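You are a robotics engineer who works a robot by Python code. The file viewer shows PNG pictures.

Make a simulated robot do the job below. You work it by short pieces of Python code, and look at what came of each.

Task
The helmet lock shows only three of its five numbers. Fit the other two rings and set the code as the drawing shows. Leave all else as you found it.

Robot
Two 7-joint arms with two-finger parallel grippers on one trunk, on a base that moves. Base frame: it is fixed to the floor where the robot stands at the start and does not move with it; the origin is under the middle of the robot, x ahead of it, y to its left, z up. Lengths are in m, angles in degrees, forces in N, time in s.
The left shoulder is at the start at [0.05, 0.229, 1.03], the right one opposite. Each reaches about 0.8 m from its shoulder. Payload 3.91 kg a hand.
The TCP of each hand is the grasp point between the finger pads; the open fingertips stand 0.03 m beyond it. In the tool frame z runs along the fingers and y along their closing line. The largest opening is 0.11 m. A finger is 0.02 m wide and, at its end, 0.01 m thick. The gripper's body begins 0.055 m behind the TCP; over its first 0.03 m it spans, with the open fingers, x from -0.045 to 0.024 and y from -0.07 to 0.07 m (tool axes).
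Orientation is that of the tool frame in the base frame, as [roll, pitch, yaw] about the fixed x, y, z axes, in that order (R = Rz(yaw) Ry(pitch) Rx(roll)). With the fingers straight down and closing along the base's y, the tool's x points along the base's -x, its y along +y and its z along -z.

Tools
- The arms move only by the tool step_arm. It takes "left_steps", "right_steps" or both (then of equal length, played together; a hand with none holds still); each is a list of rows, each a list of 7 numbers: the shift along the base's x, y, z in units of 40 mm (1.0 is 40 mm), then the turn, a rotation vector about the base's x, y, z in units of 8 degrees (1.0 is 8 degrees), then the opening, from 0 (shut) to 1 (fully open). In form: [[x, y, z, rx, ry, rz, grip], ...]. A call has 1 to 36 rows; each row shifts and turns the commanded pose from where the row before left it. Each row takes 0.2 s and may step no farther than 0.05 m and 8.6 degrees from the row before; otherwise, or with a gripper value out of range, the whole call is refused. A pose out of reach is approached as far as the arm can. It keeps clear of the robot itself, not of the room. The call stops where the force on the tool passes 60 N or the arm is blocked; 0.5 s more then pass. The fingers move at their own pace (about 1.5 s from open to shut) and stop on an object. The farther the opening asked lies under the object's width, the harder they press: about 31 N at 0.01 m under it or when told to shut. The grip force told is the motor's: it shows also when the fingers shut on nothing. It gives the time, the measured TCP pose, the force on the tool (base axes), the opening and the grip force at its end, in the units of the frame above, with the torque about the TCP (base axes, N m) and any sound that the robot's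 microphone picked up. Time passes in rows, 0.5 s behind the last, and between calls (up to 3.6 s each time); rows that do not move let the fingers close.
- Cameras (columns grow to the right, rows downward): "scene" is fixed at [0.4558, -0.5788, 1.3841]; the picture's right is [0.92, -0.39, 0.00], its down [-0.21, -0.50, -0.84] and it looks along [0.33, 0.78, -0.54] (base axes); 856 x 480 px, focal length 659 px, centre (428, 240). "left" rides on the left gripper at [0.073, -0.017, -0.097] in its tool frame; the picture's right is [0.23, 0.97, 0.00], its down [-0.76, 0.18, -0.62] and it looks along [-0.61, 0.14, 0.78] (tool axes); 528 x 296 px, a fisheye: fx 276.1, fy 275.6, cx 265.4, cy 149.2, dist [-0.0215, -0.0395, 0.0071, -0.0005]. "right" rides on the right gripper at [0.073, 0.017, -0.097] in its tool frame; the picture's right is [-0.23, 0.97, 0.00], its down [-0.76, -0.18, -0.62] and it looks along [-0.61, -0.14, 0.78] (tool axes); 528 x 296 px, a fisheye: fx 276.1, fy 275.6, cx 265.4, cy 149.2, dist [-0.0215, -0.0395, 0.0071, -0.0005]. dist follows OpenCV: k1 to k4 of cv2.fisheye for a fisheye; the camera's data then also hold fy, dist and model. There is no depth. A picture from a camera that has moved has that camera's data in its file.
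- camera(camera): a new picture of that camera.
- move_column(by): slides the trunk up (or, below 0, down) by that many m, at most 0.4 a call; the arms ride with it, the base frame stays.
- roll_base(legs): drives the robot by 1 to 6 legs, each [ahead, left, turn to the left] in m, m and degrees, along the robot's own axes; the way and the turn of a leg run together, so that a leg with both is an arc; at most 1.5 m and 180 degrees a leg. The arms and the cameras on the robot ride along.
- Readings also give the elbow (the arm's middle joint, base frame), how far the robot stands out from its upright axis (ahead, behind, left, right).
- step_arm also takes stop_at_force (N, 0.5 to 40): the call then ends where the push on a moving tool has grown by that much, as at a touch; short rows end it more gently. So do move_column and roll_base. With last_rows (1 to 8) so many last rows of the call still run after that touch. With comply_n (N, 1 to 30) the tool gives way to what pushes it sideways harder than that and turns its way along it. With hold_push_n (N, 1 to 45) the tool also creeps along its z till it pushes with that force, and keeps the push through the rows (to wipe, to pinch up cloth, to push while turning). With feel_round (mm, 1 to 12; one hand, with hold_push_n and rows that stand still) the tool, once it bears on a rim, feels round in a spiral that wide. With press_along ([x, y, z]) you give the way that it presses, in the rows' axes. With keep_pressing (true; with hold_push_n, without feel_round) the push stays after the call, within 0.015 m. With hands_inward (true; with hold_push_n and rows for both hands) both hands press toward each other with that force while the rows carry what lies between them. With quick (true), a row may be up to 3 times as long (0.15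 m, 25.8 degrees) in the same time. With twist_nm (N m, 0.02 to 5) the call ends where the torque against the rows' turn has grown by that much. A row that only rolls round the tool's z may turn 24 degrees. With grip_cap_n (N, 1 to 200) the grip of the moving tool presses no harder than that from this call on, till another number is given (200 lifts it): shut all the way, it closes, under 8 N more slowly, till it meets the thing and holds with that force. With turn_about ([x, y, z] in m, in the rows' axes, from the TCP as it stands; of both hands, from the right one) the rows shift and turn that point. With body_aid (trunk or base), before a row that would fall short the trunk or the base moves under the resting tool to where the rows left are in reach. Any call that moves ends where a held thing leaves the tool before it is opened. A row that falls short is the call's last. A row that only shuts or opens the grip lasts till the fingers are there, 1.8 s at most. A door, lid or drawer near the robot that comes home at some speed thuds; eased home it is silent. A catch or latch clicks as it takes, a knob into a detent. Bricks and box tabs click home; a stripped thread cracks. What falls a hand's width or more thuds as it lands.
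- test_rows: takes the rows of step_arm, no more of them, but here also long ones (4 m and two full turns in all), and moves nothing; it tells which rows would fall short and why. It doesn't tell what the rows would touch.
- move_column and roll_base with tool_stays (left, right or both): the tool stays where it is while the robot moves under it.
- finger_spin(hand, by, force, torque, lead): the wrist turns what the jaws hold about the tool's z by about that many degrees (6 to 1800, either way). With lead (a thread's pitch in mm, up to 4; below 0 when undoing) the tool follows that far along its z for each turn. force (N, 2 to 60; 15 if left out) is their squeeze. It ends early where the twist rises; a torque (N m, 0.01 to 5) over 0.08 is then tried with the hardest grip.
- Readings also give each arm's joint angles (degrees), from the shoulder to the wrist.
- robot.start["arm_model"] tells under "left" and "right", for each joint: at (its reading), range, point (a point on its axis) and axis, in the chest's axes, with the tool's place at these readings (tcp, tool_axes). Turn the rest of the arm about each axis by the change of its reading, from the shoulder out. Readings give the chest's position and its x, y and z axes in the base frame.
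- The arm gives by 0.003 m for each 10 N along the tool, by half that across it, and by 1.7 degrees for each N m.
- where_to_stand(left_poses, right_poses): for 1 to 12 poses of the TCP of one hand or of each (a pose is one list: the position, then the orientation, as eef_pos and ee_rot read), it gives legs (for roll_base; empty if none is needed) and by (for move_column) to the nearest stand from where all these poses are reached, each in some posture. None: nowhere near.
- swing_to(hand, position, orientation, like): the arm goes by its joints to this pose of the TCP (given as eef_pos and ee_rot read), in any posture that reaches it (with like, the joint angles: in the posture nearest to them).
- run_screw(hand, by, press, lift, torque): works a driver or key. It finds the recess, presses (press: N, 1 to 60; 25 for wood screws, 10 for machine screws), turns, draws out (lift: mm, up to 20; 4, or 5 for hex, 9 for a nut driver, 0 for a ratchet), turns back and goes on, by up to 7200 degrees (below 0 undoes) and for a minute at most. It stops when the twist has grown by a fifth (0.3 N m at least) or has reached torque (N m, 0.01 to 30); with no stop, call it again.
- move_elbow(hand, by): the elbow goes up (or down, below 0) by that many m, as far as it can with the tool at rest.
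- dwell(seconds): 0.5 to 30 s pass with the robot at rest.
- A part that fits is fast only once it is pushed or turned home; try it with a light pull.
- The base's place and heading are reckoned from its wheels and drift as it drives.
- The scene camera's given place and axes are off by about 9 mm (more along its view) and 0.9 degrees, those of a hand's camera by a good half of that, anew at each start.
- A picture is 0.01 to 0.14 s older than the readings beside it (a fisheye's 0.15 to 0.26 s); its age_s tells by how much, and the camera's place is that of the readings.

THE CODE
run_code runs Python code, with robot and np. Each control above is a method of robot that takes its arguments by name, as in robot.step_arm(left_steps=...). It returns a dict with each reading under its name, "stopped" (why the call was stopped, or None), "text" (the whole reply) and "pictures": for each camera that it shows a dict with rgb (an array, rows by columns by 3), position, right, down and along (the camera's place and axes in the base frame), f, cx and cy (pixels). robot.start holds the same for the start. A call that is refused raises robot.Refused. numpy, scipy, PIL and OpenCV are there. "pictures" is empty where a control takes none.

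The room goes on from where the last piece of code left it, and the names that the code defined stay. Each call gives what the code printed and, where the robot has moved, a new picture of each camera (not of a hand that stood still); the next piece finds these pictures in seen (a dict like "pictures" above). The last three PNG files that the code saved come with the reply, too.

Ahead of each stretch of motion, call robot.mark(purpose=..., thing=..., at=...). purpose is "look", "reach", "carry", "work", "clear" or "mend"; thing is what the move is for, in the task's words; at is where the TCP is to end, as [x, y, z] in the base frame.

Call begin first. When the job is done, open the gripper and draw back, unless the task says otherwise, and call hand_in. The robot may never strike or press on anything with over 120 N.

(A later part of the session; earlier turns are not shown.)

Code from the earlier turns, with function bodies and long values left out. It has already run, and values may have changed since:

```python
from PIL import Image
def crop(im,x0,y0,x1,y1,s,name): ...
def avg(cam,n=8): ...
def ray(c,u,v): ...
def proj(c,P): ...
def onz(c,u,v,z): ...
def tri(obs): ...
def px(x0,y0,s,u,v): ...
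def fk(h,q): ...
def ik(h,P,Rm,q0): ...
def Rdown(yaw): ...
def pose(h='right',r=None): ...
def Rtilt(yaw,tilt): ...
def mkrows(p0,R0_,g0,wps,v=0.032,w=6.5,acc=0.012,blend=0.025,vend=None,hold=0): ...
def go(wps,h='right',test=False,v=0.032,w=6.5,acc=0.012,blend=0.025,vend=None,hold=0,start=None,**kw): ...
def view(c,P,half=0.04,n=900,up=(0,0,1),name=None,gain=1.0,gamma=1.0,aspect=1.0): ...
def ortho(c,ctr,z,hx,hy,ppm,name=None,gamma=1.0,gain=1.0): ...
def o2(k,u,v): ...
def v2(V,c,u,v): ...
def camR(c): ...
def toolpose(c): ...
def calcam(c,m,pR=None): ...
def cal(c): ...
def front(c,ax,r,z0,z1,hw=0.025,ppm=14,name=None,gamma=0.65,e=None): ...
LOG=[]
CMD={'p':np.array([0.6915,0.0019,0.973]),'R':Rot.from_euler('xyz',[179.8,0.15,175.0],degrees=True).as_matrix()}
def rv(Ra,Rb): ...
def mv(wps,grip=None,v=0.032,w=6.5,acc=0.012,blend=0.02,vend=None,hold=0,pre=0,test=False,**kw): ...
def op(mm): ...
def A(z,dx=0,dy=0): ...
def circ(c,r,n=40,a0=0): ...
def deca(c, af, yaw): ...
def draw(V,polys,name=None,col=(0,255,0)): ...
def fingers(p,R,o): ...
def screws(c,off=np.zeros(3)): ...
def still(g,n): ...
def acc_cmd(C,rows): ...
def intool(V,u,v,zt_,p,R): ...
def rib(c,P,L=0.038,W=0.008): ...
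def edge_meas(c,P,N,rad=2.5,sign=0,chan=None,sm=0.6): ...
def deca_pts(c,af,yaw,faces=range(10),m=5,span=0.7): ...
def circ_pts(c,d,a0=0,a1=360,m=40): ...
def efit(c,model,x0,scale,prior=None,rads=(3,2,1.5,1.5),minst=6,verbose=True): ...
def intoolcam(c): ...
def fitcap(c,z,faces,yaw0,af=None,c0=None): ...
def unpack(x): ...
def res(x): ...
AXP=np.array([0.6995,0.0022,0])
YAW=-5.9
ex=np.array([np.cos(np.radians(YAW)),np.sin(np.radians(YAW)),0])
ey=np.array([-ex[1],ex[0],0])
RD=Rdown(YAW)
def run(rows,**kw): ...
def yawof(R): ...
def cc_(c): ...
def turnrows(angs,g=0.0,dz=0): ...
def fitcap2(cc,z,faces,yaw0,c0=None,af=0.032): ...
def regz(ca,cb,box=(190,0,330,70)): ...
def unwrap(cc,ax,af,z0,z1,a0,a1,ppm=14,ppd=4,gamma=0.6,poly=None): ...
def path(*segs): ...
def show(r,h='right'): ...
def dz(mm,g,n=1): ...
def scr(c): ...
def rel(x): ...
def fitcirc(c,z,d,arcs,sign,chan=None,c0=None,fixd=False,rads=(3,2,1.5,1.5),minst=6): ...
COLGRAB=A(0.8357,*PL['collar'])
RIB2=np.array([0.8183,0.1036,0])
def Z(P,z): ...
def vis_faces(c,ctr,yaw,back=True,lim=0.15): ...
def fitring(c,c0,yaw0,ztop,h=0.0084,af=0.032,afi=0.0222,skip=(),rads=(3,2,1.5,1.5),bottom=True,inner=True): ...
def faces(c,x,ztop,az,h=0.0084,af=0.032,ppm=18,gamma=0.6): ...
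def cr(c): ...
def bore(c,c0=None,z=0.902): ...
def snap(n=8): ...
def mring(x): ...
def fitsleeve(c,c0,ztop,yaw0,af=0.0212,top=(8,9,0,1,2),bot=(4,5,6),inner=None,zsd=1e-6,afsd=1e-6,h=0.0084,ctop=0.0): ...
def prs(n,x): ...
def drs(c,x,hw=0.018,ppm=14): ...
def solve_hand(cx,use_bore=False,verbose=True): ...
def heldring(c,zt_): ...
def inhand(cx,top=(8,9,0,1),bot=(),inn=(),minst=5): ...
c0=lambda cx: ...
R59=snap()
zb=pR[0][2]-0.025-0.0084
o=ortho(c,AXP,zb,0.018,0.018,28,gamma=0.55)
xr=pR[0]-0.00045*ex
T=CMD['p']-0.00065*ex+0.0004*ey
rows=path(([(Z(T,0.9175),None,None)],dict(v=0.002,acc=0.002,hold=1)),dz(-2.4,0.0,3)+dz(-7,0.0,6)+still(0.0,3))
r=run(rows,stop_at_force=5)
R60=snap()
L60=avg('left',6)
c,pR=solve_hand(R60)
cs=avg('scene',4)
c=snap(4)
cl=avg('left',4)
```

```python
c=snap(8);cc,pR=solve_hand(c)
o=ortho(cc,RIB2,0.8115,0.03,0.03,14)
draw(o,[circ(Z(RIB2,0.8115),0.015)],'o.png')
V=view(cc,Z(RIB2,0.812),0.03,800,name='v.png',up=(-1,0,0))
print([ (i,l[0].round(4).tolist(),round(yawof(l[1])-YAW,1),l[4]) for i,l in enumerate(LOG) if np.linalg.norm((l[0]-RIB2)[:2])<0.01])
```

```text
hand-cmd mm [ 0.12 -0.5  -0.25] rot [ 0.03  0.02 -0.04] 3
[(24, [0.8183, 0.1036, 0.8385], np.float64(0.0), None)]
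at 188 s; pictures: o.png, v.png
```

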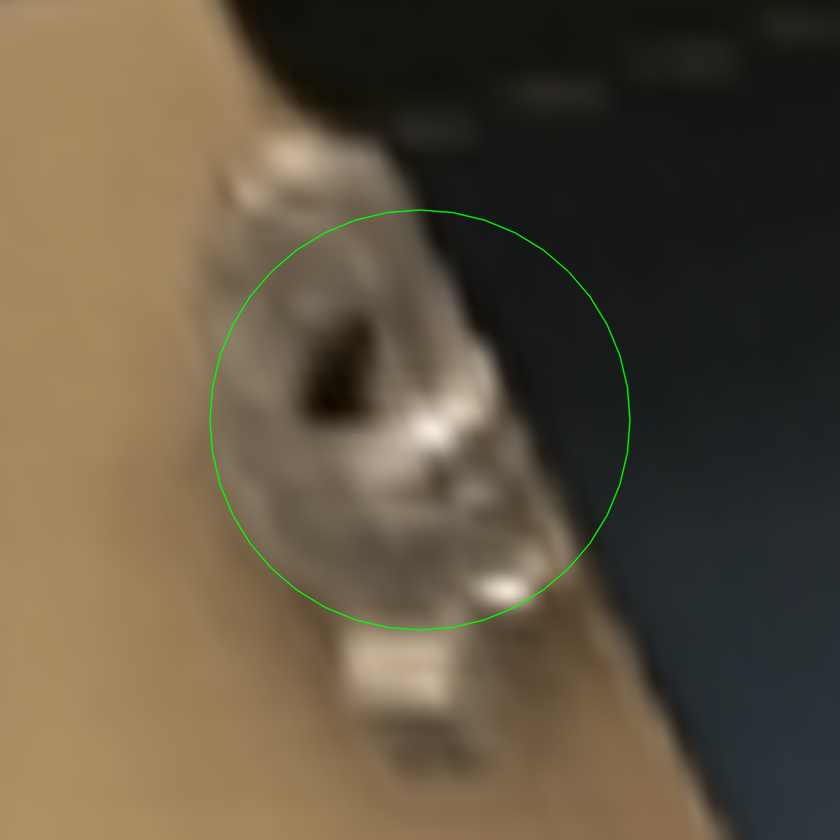

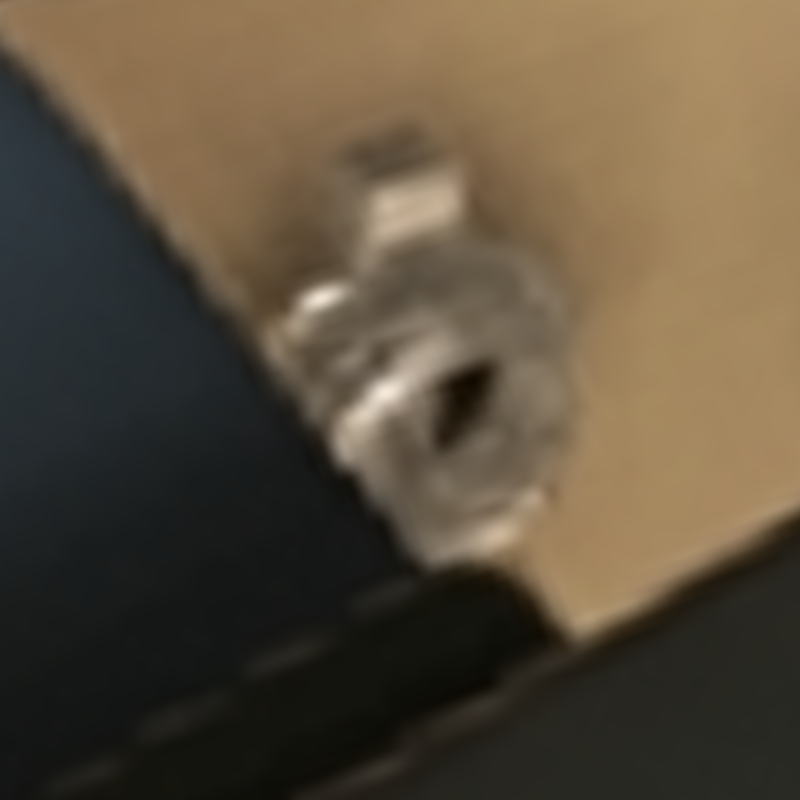

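```python
robot.mark(purpose='clear',thing='number ring 4',at=[0.6998,0.003,0.945])
rows=[[0,-0.0125,0.0175,0,0,0,0]]+still(op(41),3)
r=run(rows)
robot.mark(purpose='reach',thing='washer with spring',at=[float(RIB2[0]),float(RIB2[1]),0.8403])
rows=path(([(Z(CMD['p'],0.958),None,None),(Z(RIB2,0.93),RD,op(41)),(Z(RIB2,0.858),RD,None)],dict(v=0.034,acc=0.012,blend=0.014,hold=2)))
print(len(rows))
C={'p':CMD['p'].copy(),'R':CMD['R'].copy()}
for w_ in rows[:10]: acc_cmd(C,[w_]);print(((C['p']-CMD['p'])*1000).round(1),round(yawof(C['R'])-YAW,1))
```

```text
t 189.2 stop: None | pos [0.6992, 0.0017, 0.9074] rot [-179.8, -0.2, -164.9] F [0.6, -0.1, -0.1] meanF [-0.27, 0.2, 0.0] M [-0.01, -0.05, 0.04] open 0.0406 gf 0.1
   cmd [0.6998 0.003  0.9088] yaw 21.0 read-cmd mm [-0.6 -1.3 -1.4] [-0.25  0.14  0.  ]
13
[0.  0.  7.7] 21.0
[ 0.   0.  26.4] 21.0
[10.1  8.5 46.8] 19.2
[33.5 28.4 41.3] 15.1
[56.9 48.3 35.8] 10.9
[80.3 68.2 30.2] 6.8
[103.8  88.1  24.7] 2.6
[118.5 100.6   5.4] -0.0
[118.5 100.6 -24.4] -0.0
[118.5 100.6 -43.1] -0.0
at 189 s; pictures: scene, right
```

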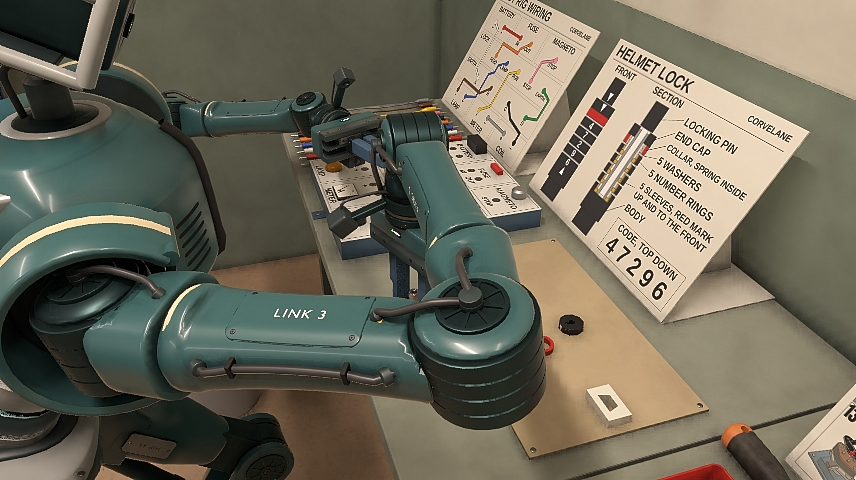

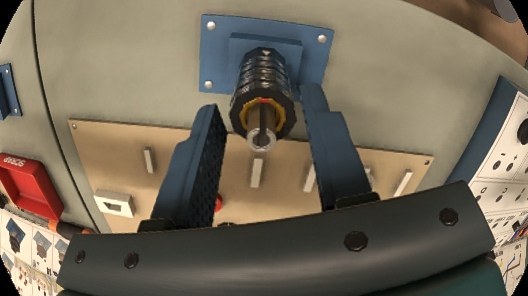

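```python
r=run(rows)
c=snap(8);cc=cc_(c);W5a=c
o=ortho(cc,RIB2,0.8115,0.03,0.03,14)
draw(o,[circ(Z(RIB2,0.8115),0.015)],'o.png')
Image.fromarray(c['rgb']).resize((1584,888),Image.LANCZOS).save('r.png')
```

```text
t 191.9 stop: None | pos [0.8175, 0.1025, 0.857] rot [-179.9, -0.2, 174.0] F [-1.0, 0.3, -0.5] meanF [-0.42, -0.25, -0.32] M [-0.03, 0.03, 0.04] open 0.0406 gf 0.0
   cmd [0.8183 0.1036 0.858 ] yaw -0.0 read-cmd mm [-0.8 -1.1 -1. ] [-0.08  0.21 -0.1 ]
at 192 s; pictures: scene, right, o.png, r.png
```

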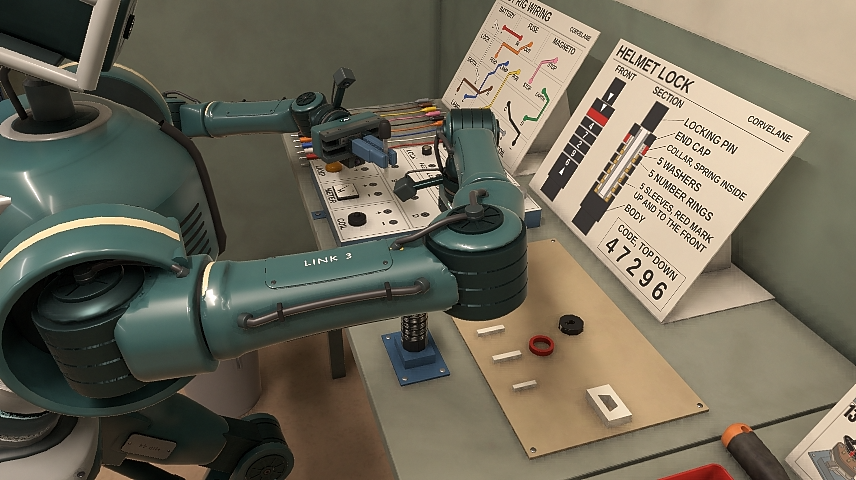

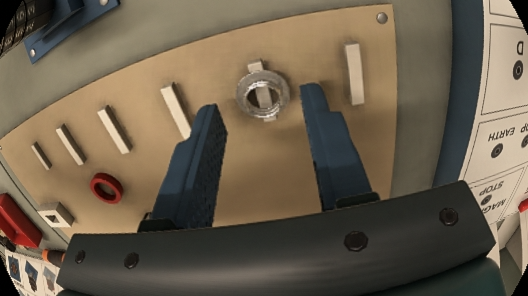

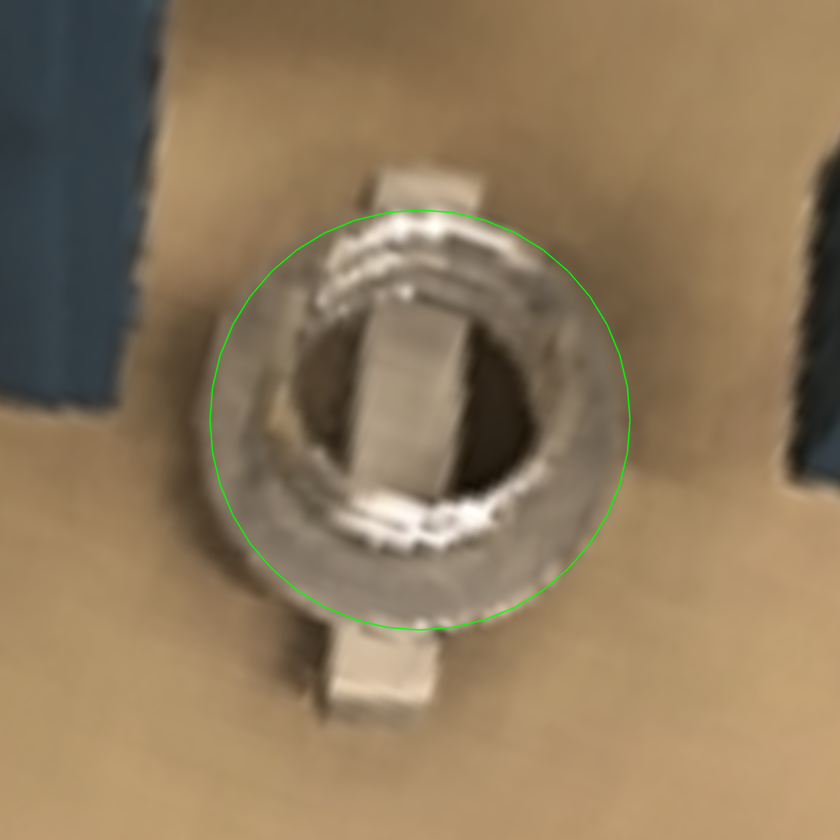

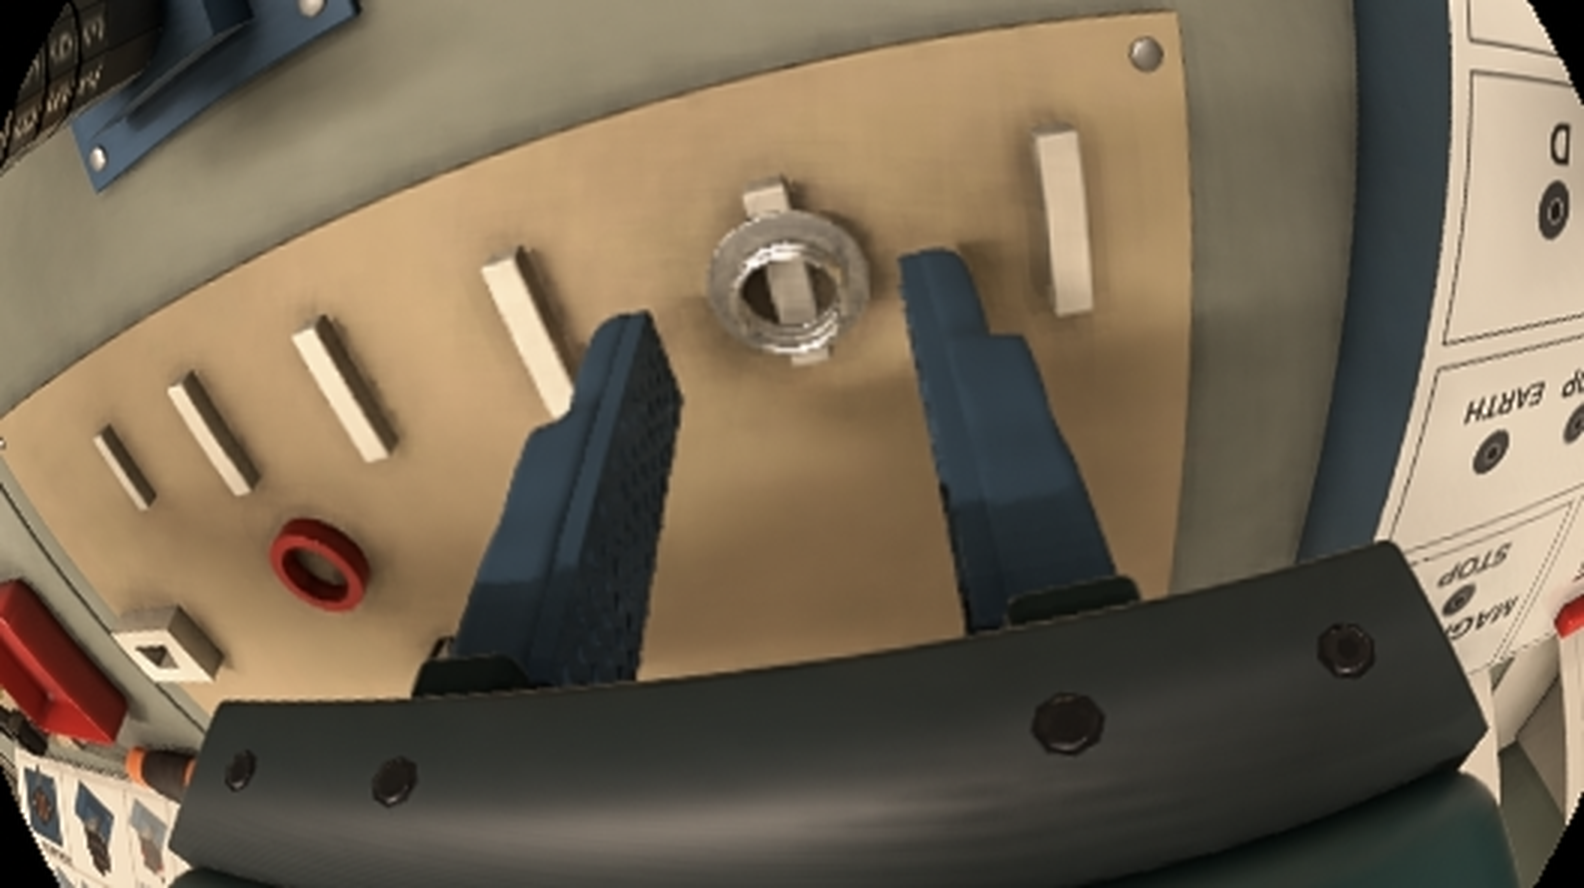

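```python
P=Z(RIB2,0.8403)+np.array([0,0.0006,0])
rows=path(([(P,RD,op(37))],dict(v=0.012,acc=0.008,vend=0.004)),still(op(37),1),still(0.0,1),still(0.0,1))
r=run(rows,grip_cap_n=10)
c=snap(8);W5b=c;cc=cc_(c)
V=view(cc,Z(P,0.813),0.028,900,name='v.png',up=(-1,0,0))
```

```text
t 194.2 stop: None | pos [0.8171, 0.1029, 0.8391] rot [-179.8, -0.3, 174.0] F [0.3, -0.2, 0.0] meanF [-0.1, 0.03, 0.03] M [0.01, 0.01, 0.01] open 0.0289 gf 9.0
   cmd [0.8183 0.1042 0.8403] yaw 0.0 read-cmd mm [-1.2 -1.3 -1.2] [-0.17  0.32 -0.1 ]
at 194 s; pictures: scene, right, v.png
```

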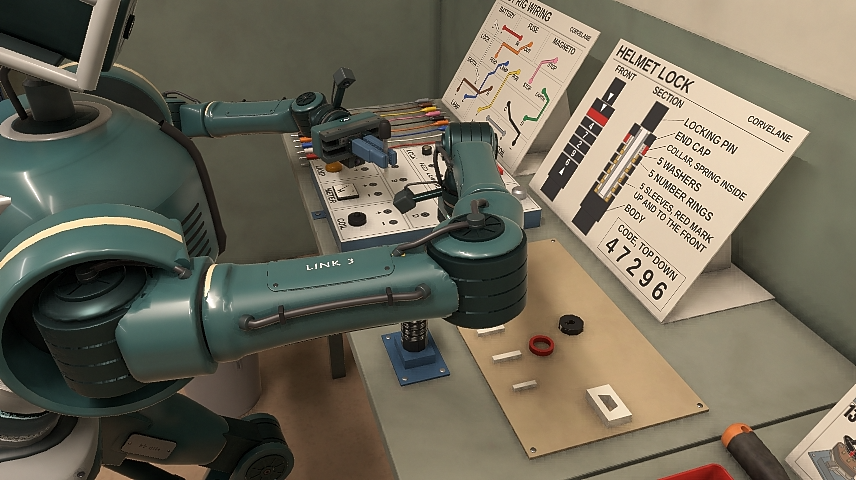

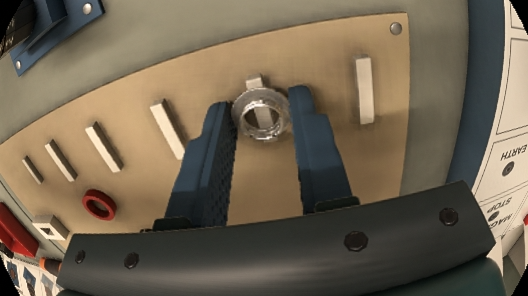

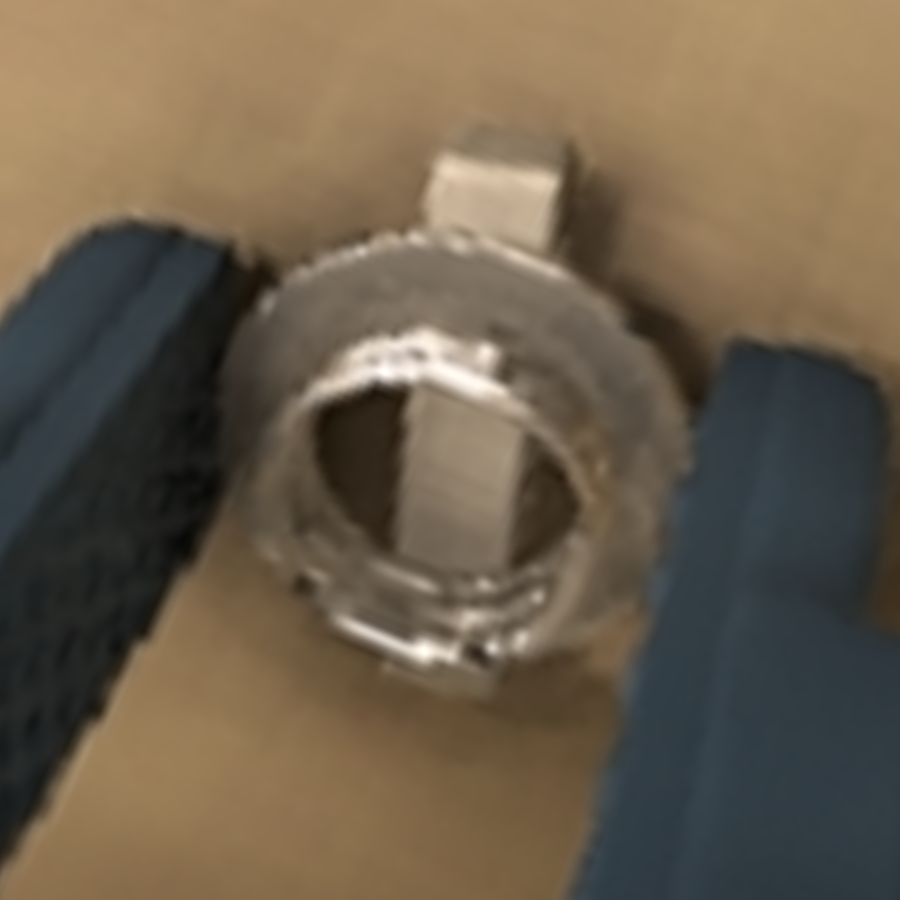

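```python
T=A(0.9375)+np.array([0,0.0005,0])
robot.mark(purpose='carry',thing='washer with spring',at=[float(T[0]),float(T[1]),0.917])
rows=path(([(Z(CMD['p'],0.95),None,None),(Z(T,0.95),None,None),(T,None,None)],dict(v=0.022,acc=0.005,vend=0.004,blend=0.04,hold=2)))
C={'p':CMD['p'].copy(),'R':CMD['R'].copy()}
for w_ in rows: acc_cmd(C,[w_]);print(rel(C['p']).round(1),C['p'][2].round(4))
```

```text
[107.7 113.7] 0.8436
[107.7 113.7] 0.8516
[107.7 113.7] 0.8644
[107.7 113.7] 0.8819
[107.7 113.7] 0.9027
[106.7 112.7] 0.9234
[ 99.8 105.4] 0.9413
[86.8 91.7] 0.9492
[72.5 76.7] 0.95
[58.1 61.6] 0.95
[43.8 46.5] 0.95
[29.4 31.5] 0.95
[17.2 18.6] 0.9497
[7.5 8.5] 0.9487
[0.8 1.4] 0.9461
[-0.1  0.5] 0.9401
[-0.1  0.5] 0.9375
[-0.1  0.5] 0.9375
[-0.1  0.5] 0.9375
at 194 s; pictures: none, as the robot has not moved
```

```python
r=run(rows)
c=snap(8);W5c=c;cc,pR=solve_hand(c)
zw=pR[0][2]-0.0283
print('bore',rel(bore(cc)),'zw',zw)
o=ortho(cc,AXP,zw,0.025,0.025,18)
draw(o,[circ(A(zw),0.015),circ(A(zw),0.0088)],'o.png')
V=view(cc,A(0.905),0.03,900,name='v.png',up=(-1,0,0))
cl=avg('left',6);crop(cl['rgb'],300,40,380,160,8,'l.png')
```

```text
t 198.1 stop: None | pos [0.6989, 0.0008, 0.9371] rot [-179.8, -0.3, 174.0] F [0.6, 0.6, 0.0] meanF [0.03, 0.15, -0.63] M [0.0, 0.0, -0.02] open 0.0289 gf 9.7
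   cmd [0.6995 0.0027 0.9375] yaw 0.0 read-cmd mm [-0.6 -1.9 -0.4] [-0.17  0.32 -0.1 ]
  hand-cmd mm [ 0.18 -1.13 -1.46] rot [ 0.04 -0.   -0.11] 4
bore [-0.4754 -0.1577] zw 0.9077376358140623
at 198 s; pictures: scene, right, o.png, v.png, l.png
```

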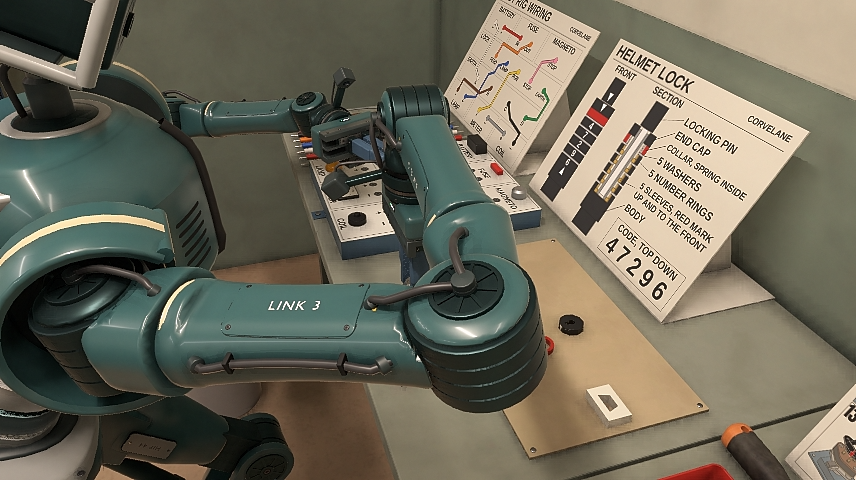

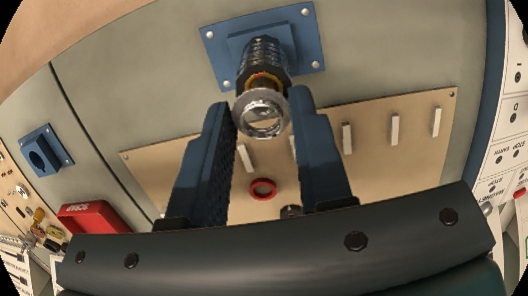

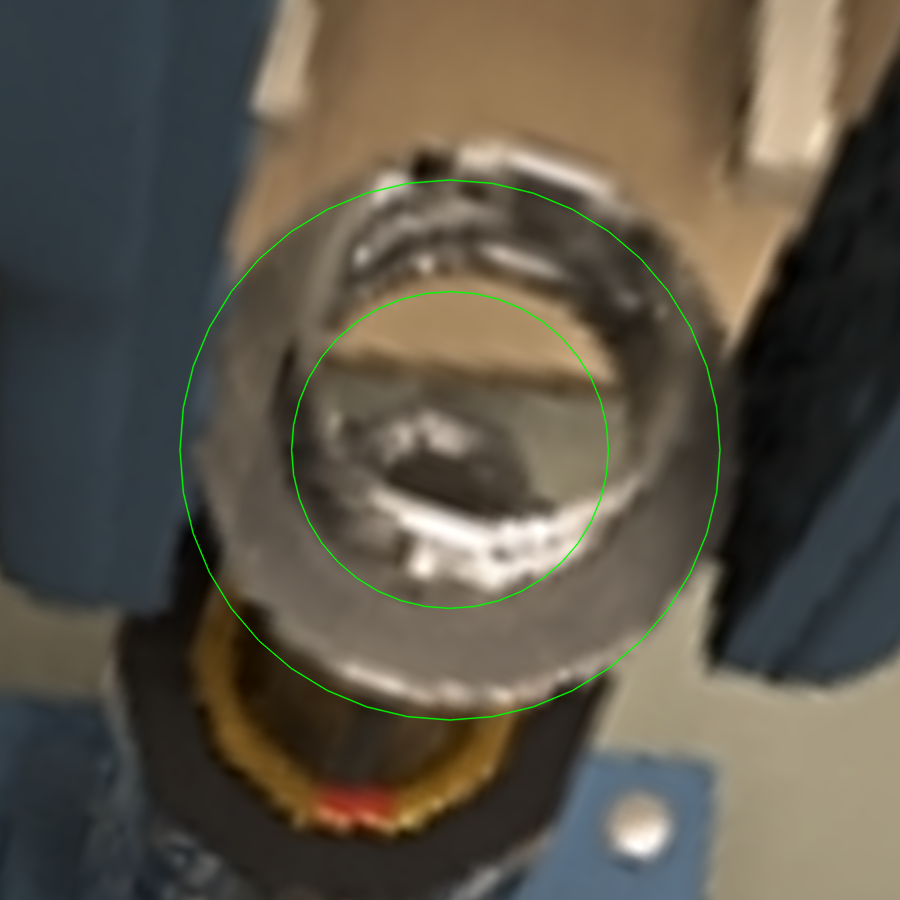

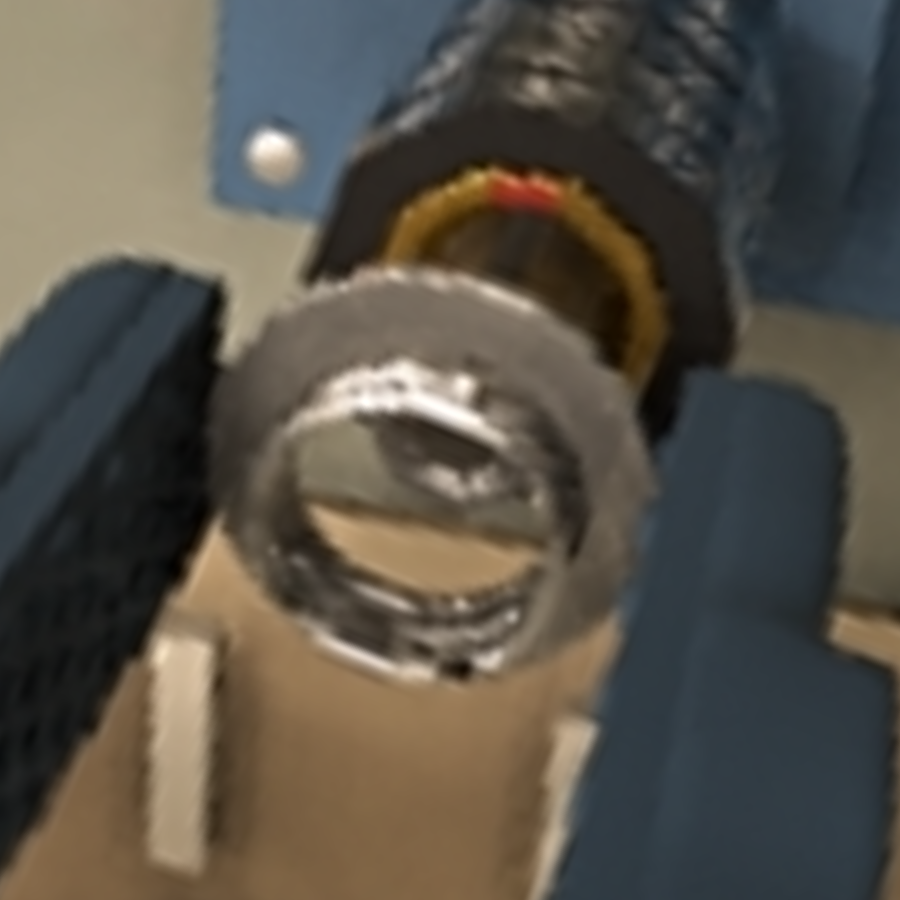

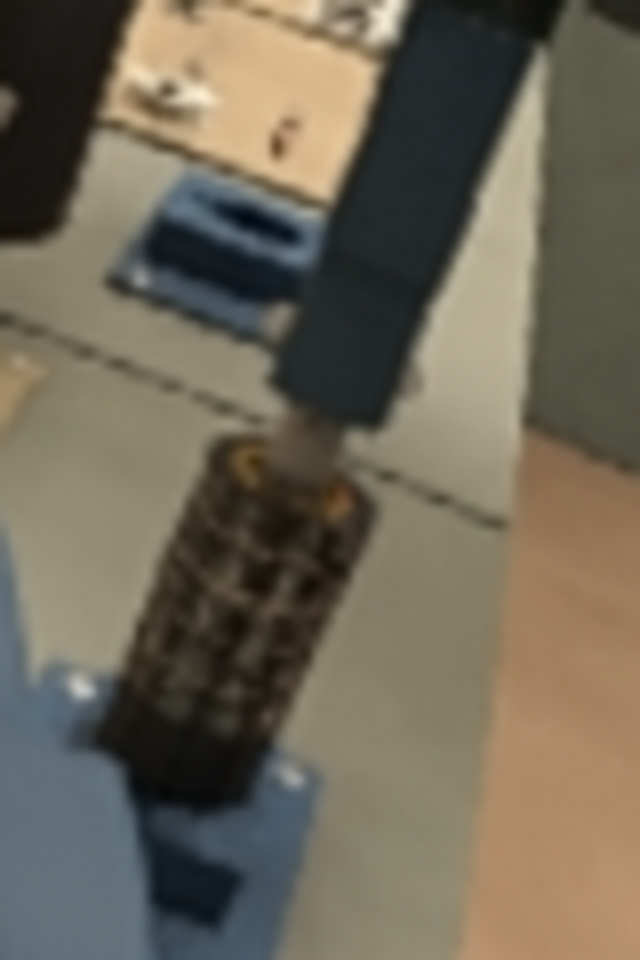

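```python
for zw in (pR[0][2]-0.0283,pR[0][2]-0.0277,pR[0][2]-0.027):
    x=fitcirc(cc,zw,0.030,[(YAW+130,YAW+250)],None,None,c0=A(0,0.0005,-0.0008),fixd=True) if False else None
    o=ortho(cc,AXP,zw,0.02,0.02,22)
# compare with on-rib picture before grip
ca=cc_(W5a)
for z in (0.811,0.8115,0.812,0.8125):
    x=fitcirc(ca,z,0.030,[(YAW+60,YAW+165),(YAW+195,YAW+300)],1,None,c0=RIB2,minst=3);print(z,((x[:2]-RIB2[:2])*1000).round(2),x[2].round(4))
zw=pR[0][2]-0.0277
o=ortho(cc,AXP,zw,0.02,0.02,22,gamma=0.8)
draw(o,[circ(A(zw,0.0004,-0.0008),0.015),circ(A(zw,0.0004,-0.0008),0.0088)],'o.png')
o=ortho(cc,AXP,zw+0.008,0.02,0.02,22,gamma=0.8)
draw(o,[circ(A(zw+0.008,0.0004,-0.0008),0.0105),circ(A(zw+0.008,0.0004,-0.0008),0.0088)],'o2.png')
```

```text
used 13 / 30 med|r| 0.24
0.811 [ 0.82 -0.15] 0.0295
  used 13 / 30 med|r| 0.21
0.8115 [ 0.6  -0.05] 0.0294
  used 13 / 30 med|r| 0.22
0.812 [0.39 0.05] 0.0294
  used 11 / 30 med|r| 0.21
0.8125 [0.22 0.2 ] 0.0295
at 198 s; pictures: o.png, o2.png
```

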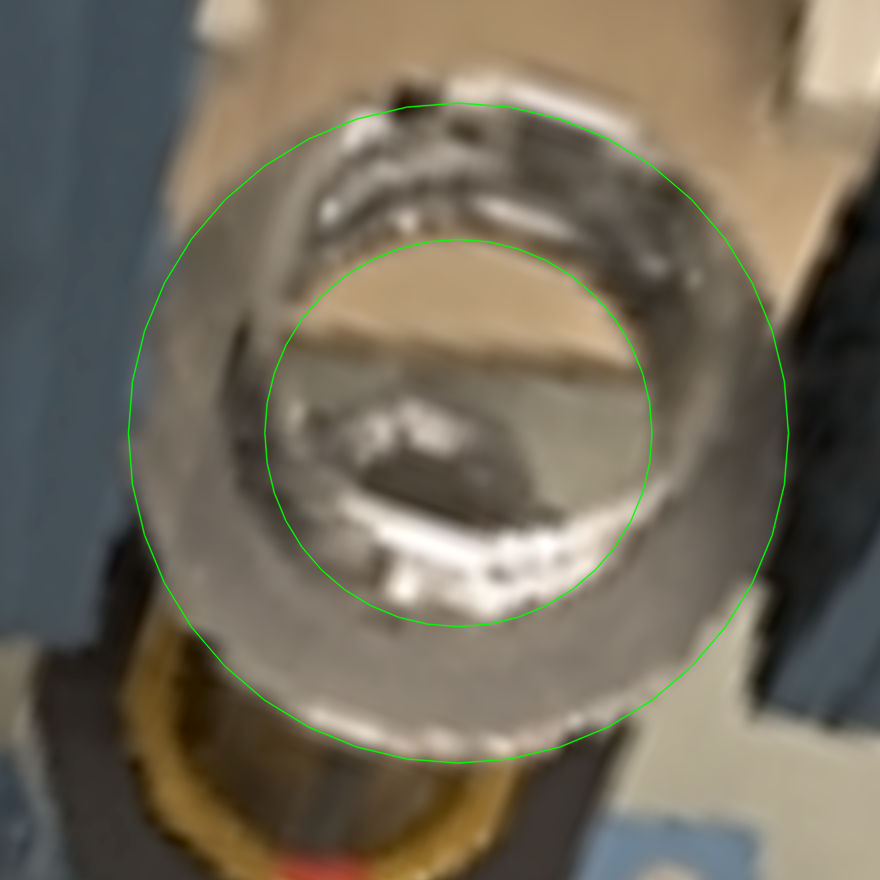

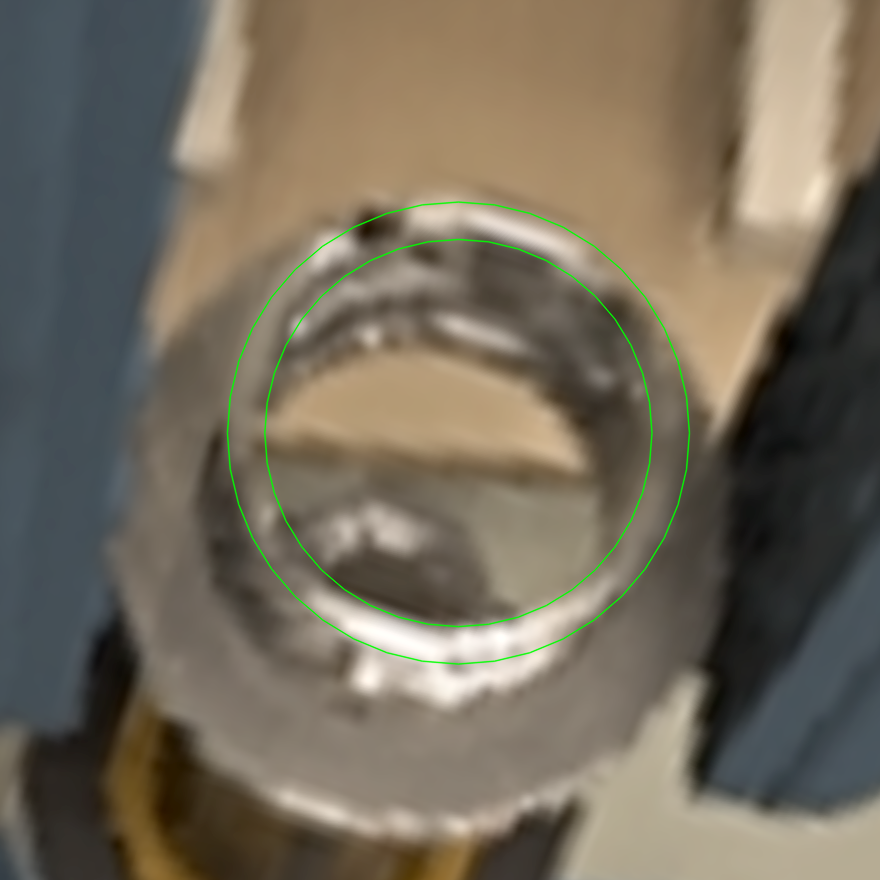

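```python
T=CMD['p']-0.0004*ex+0.0008*ey
rows=path(([(Z(T,0.9345),None,None),(Z(T,0.9168),None,None)],dict(v=0.005,acc=0.003,vend=0.002,blend=0.001,hold=2)))
r=run(rows,stop_at_force=3)
c=snap(8);W5d=c;cc,pR=solve_hand(c)
zw=pR[0][2]-0.0277
print('bore',rel(bore(cc)),'zw',zw)
o=ortho(cc,AXP,zw,0.022,0.022,20,gamma=0.8)
draw(o,[circ(A(zw),0.015)],'o.png')
o=ortho(cc,AXP,zw+0.008,0.02,0.02,22,gamma=0.8)
draw(o,[circ(A(zw+0.008),0.0105),circ(A(zw+0.008),0.0088)],'o2.png')
cl=avg('left',6);crop(cl['rgb'],300,40,380,160,8,'l.png')
```

```text
t 199.9 stop: None | pos [0.6982, 0.0019, 0.9155] rot [-179.8, -0.3, 174.0] F [-0.8, -0.7, -0.8] meanF [0.25, 0.09, -0.17] M [0.02, 0.01, -0.05] open 0.0289 gf 9.0
   cmd [0.6992 0.0035 0.9168] yaw 0.0 read-cmd mm [-1.  -1.6 -1.3] [-0.17  0.32 -0.1 ]
  hand-cmd mm [ 0.59 -1.2  -1.49] rot [ 0.04 -0.02 -0.07] 4
bore [-0.5253  0.2902] zw 0.8876064469029367
at 200 s; pictures: scene, right, o.png, o2.png, l.png
```

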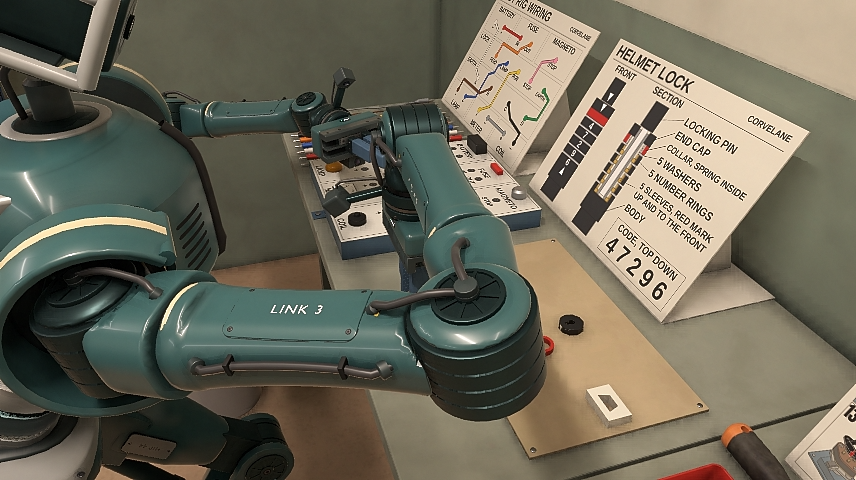

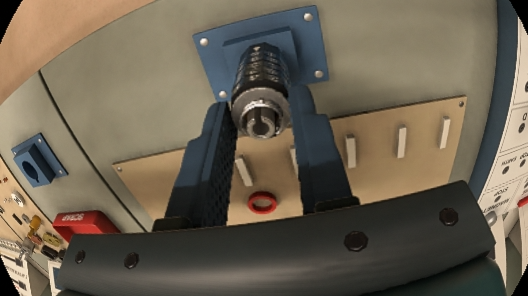

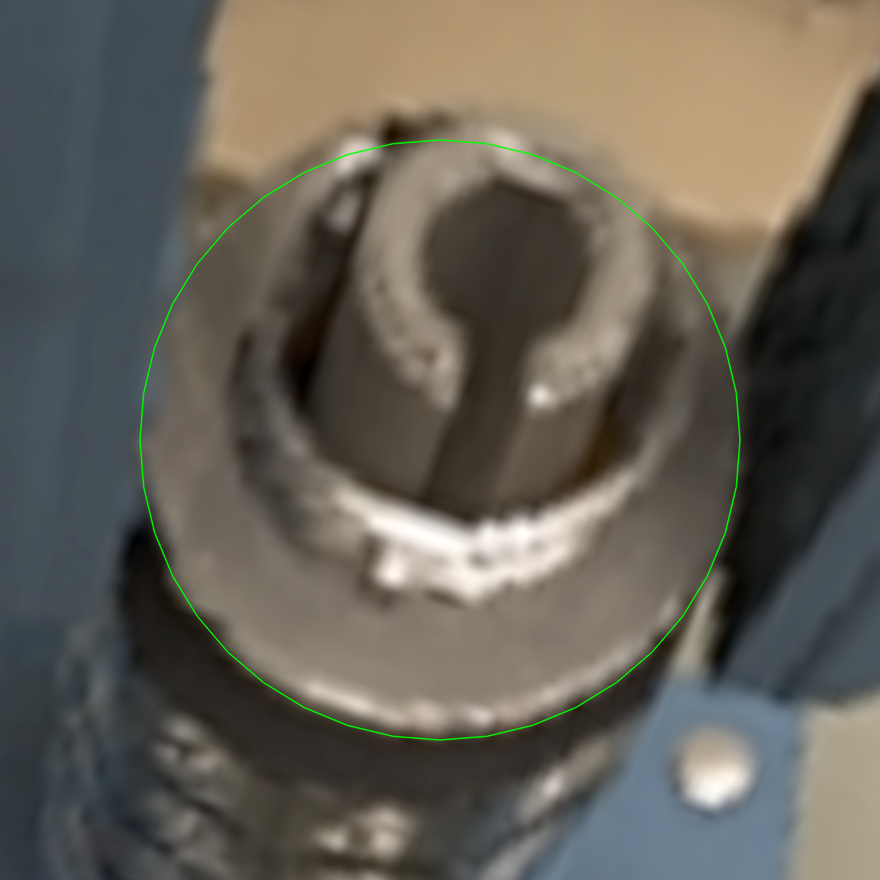

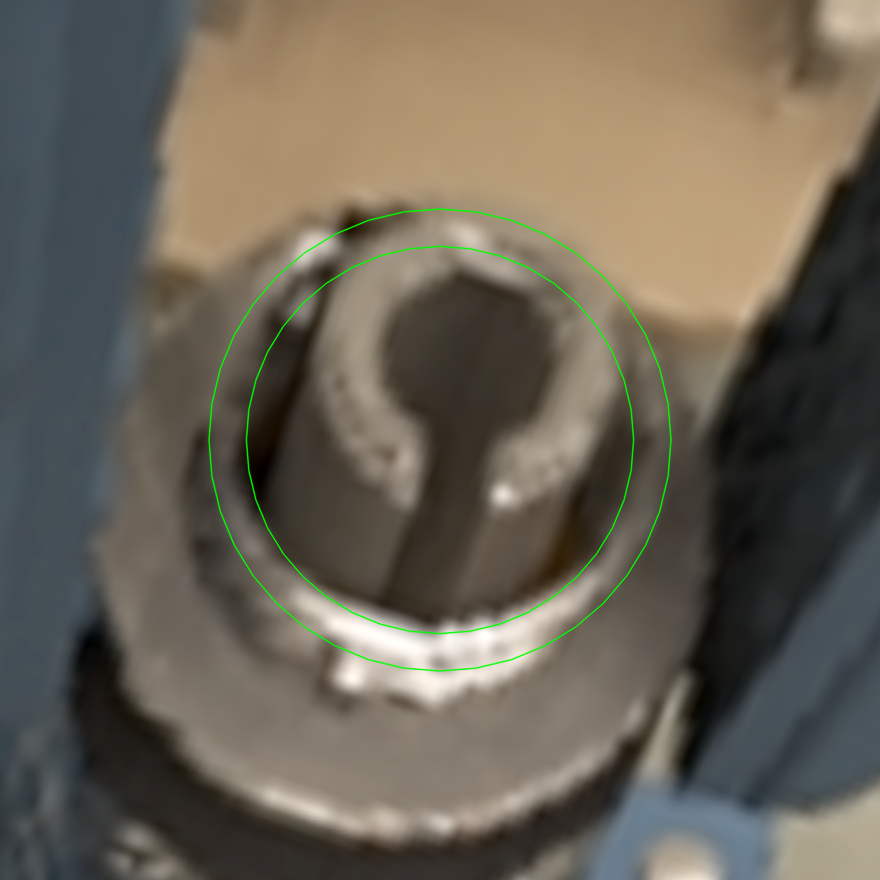

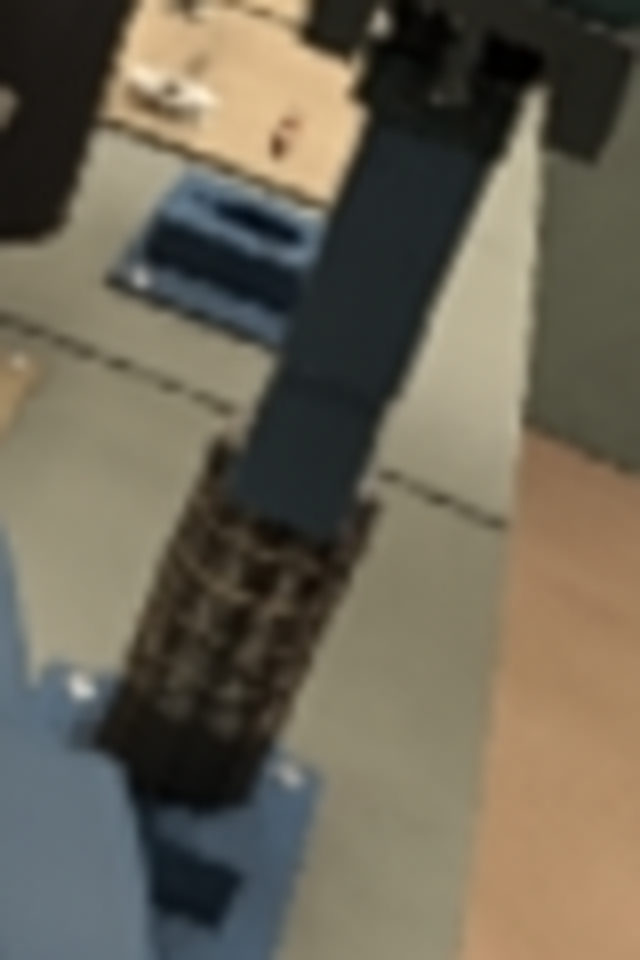

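```python
robot.mark(purpose='clear',thing='washer with spring',at=[0.6992,0.0035,0.945])
r=run(still(op(42),1)+still(op(42),2))
c=snap(8);W5e=c;cc,pR=solve_hand(c)
zw=0.885
print('bore',rel(bore(cc)),'zw',zw)
o=ortho(cc,AXP,zw,0.022,0.022,20,gamma=0.8)
draw(o,[circ(A(zw),0.015)],'o.png')
o=ortho(cc,AXP,zw+0.008,0.02,0.02,22,gamma=0.8)
draw(o,[circ(A(zw+0.008),0.0105),circ(A(zw+0.008),0.0088)],'o2.png')
o=ortho(cc,COLGRAB,0.812,0.03,0.03,12)
draw(o,[circ(Z(COLGRAB,0.812),0.016),circ(Z(COLGRAB,0.812),0.0115)],'o3.png')
```

```text
t 200.9 stop: None | pos [0.6978, 0.002, 0.9154] rot [-179.8, -0.3, 174.0] F [-0.1, 0.3, -0.2] meanF [-0.18, -0.12, -0.17] M [0.0, 0.0, 0.0] open 0.0421 gf 0.0
   cmd [0.6992 0.0035 0.9168] yaw 0.0 read-cmd mm [-1.4 -1.5 -1.4] [-0.17  0.32 -0.1 ]
  hand-cmd mm [ 0.26 -1.09 -1.63] rot [ 0.02 -0.01 -0.07] 4
bore [-0.5806  0.3195] zw 0.885
at 201 s; pictures: scene, right, o.png, o2.png, o3.png
```

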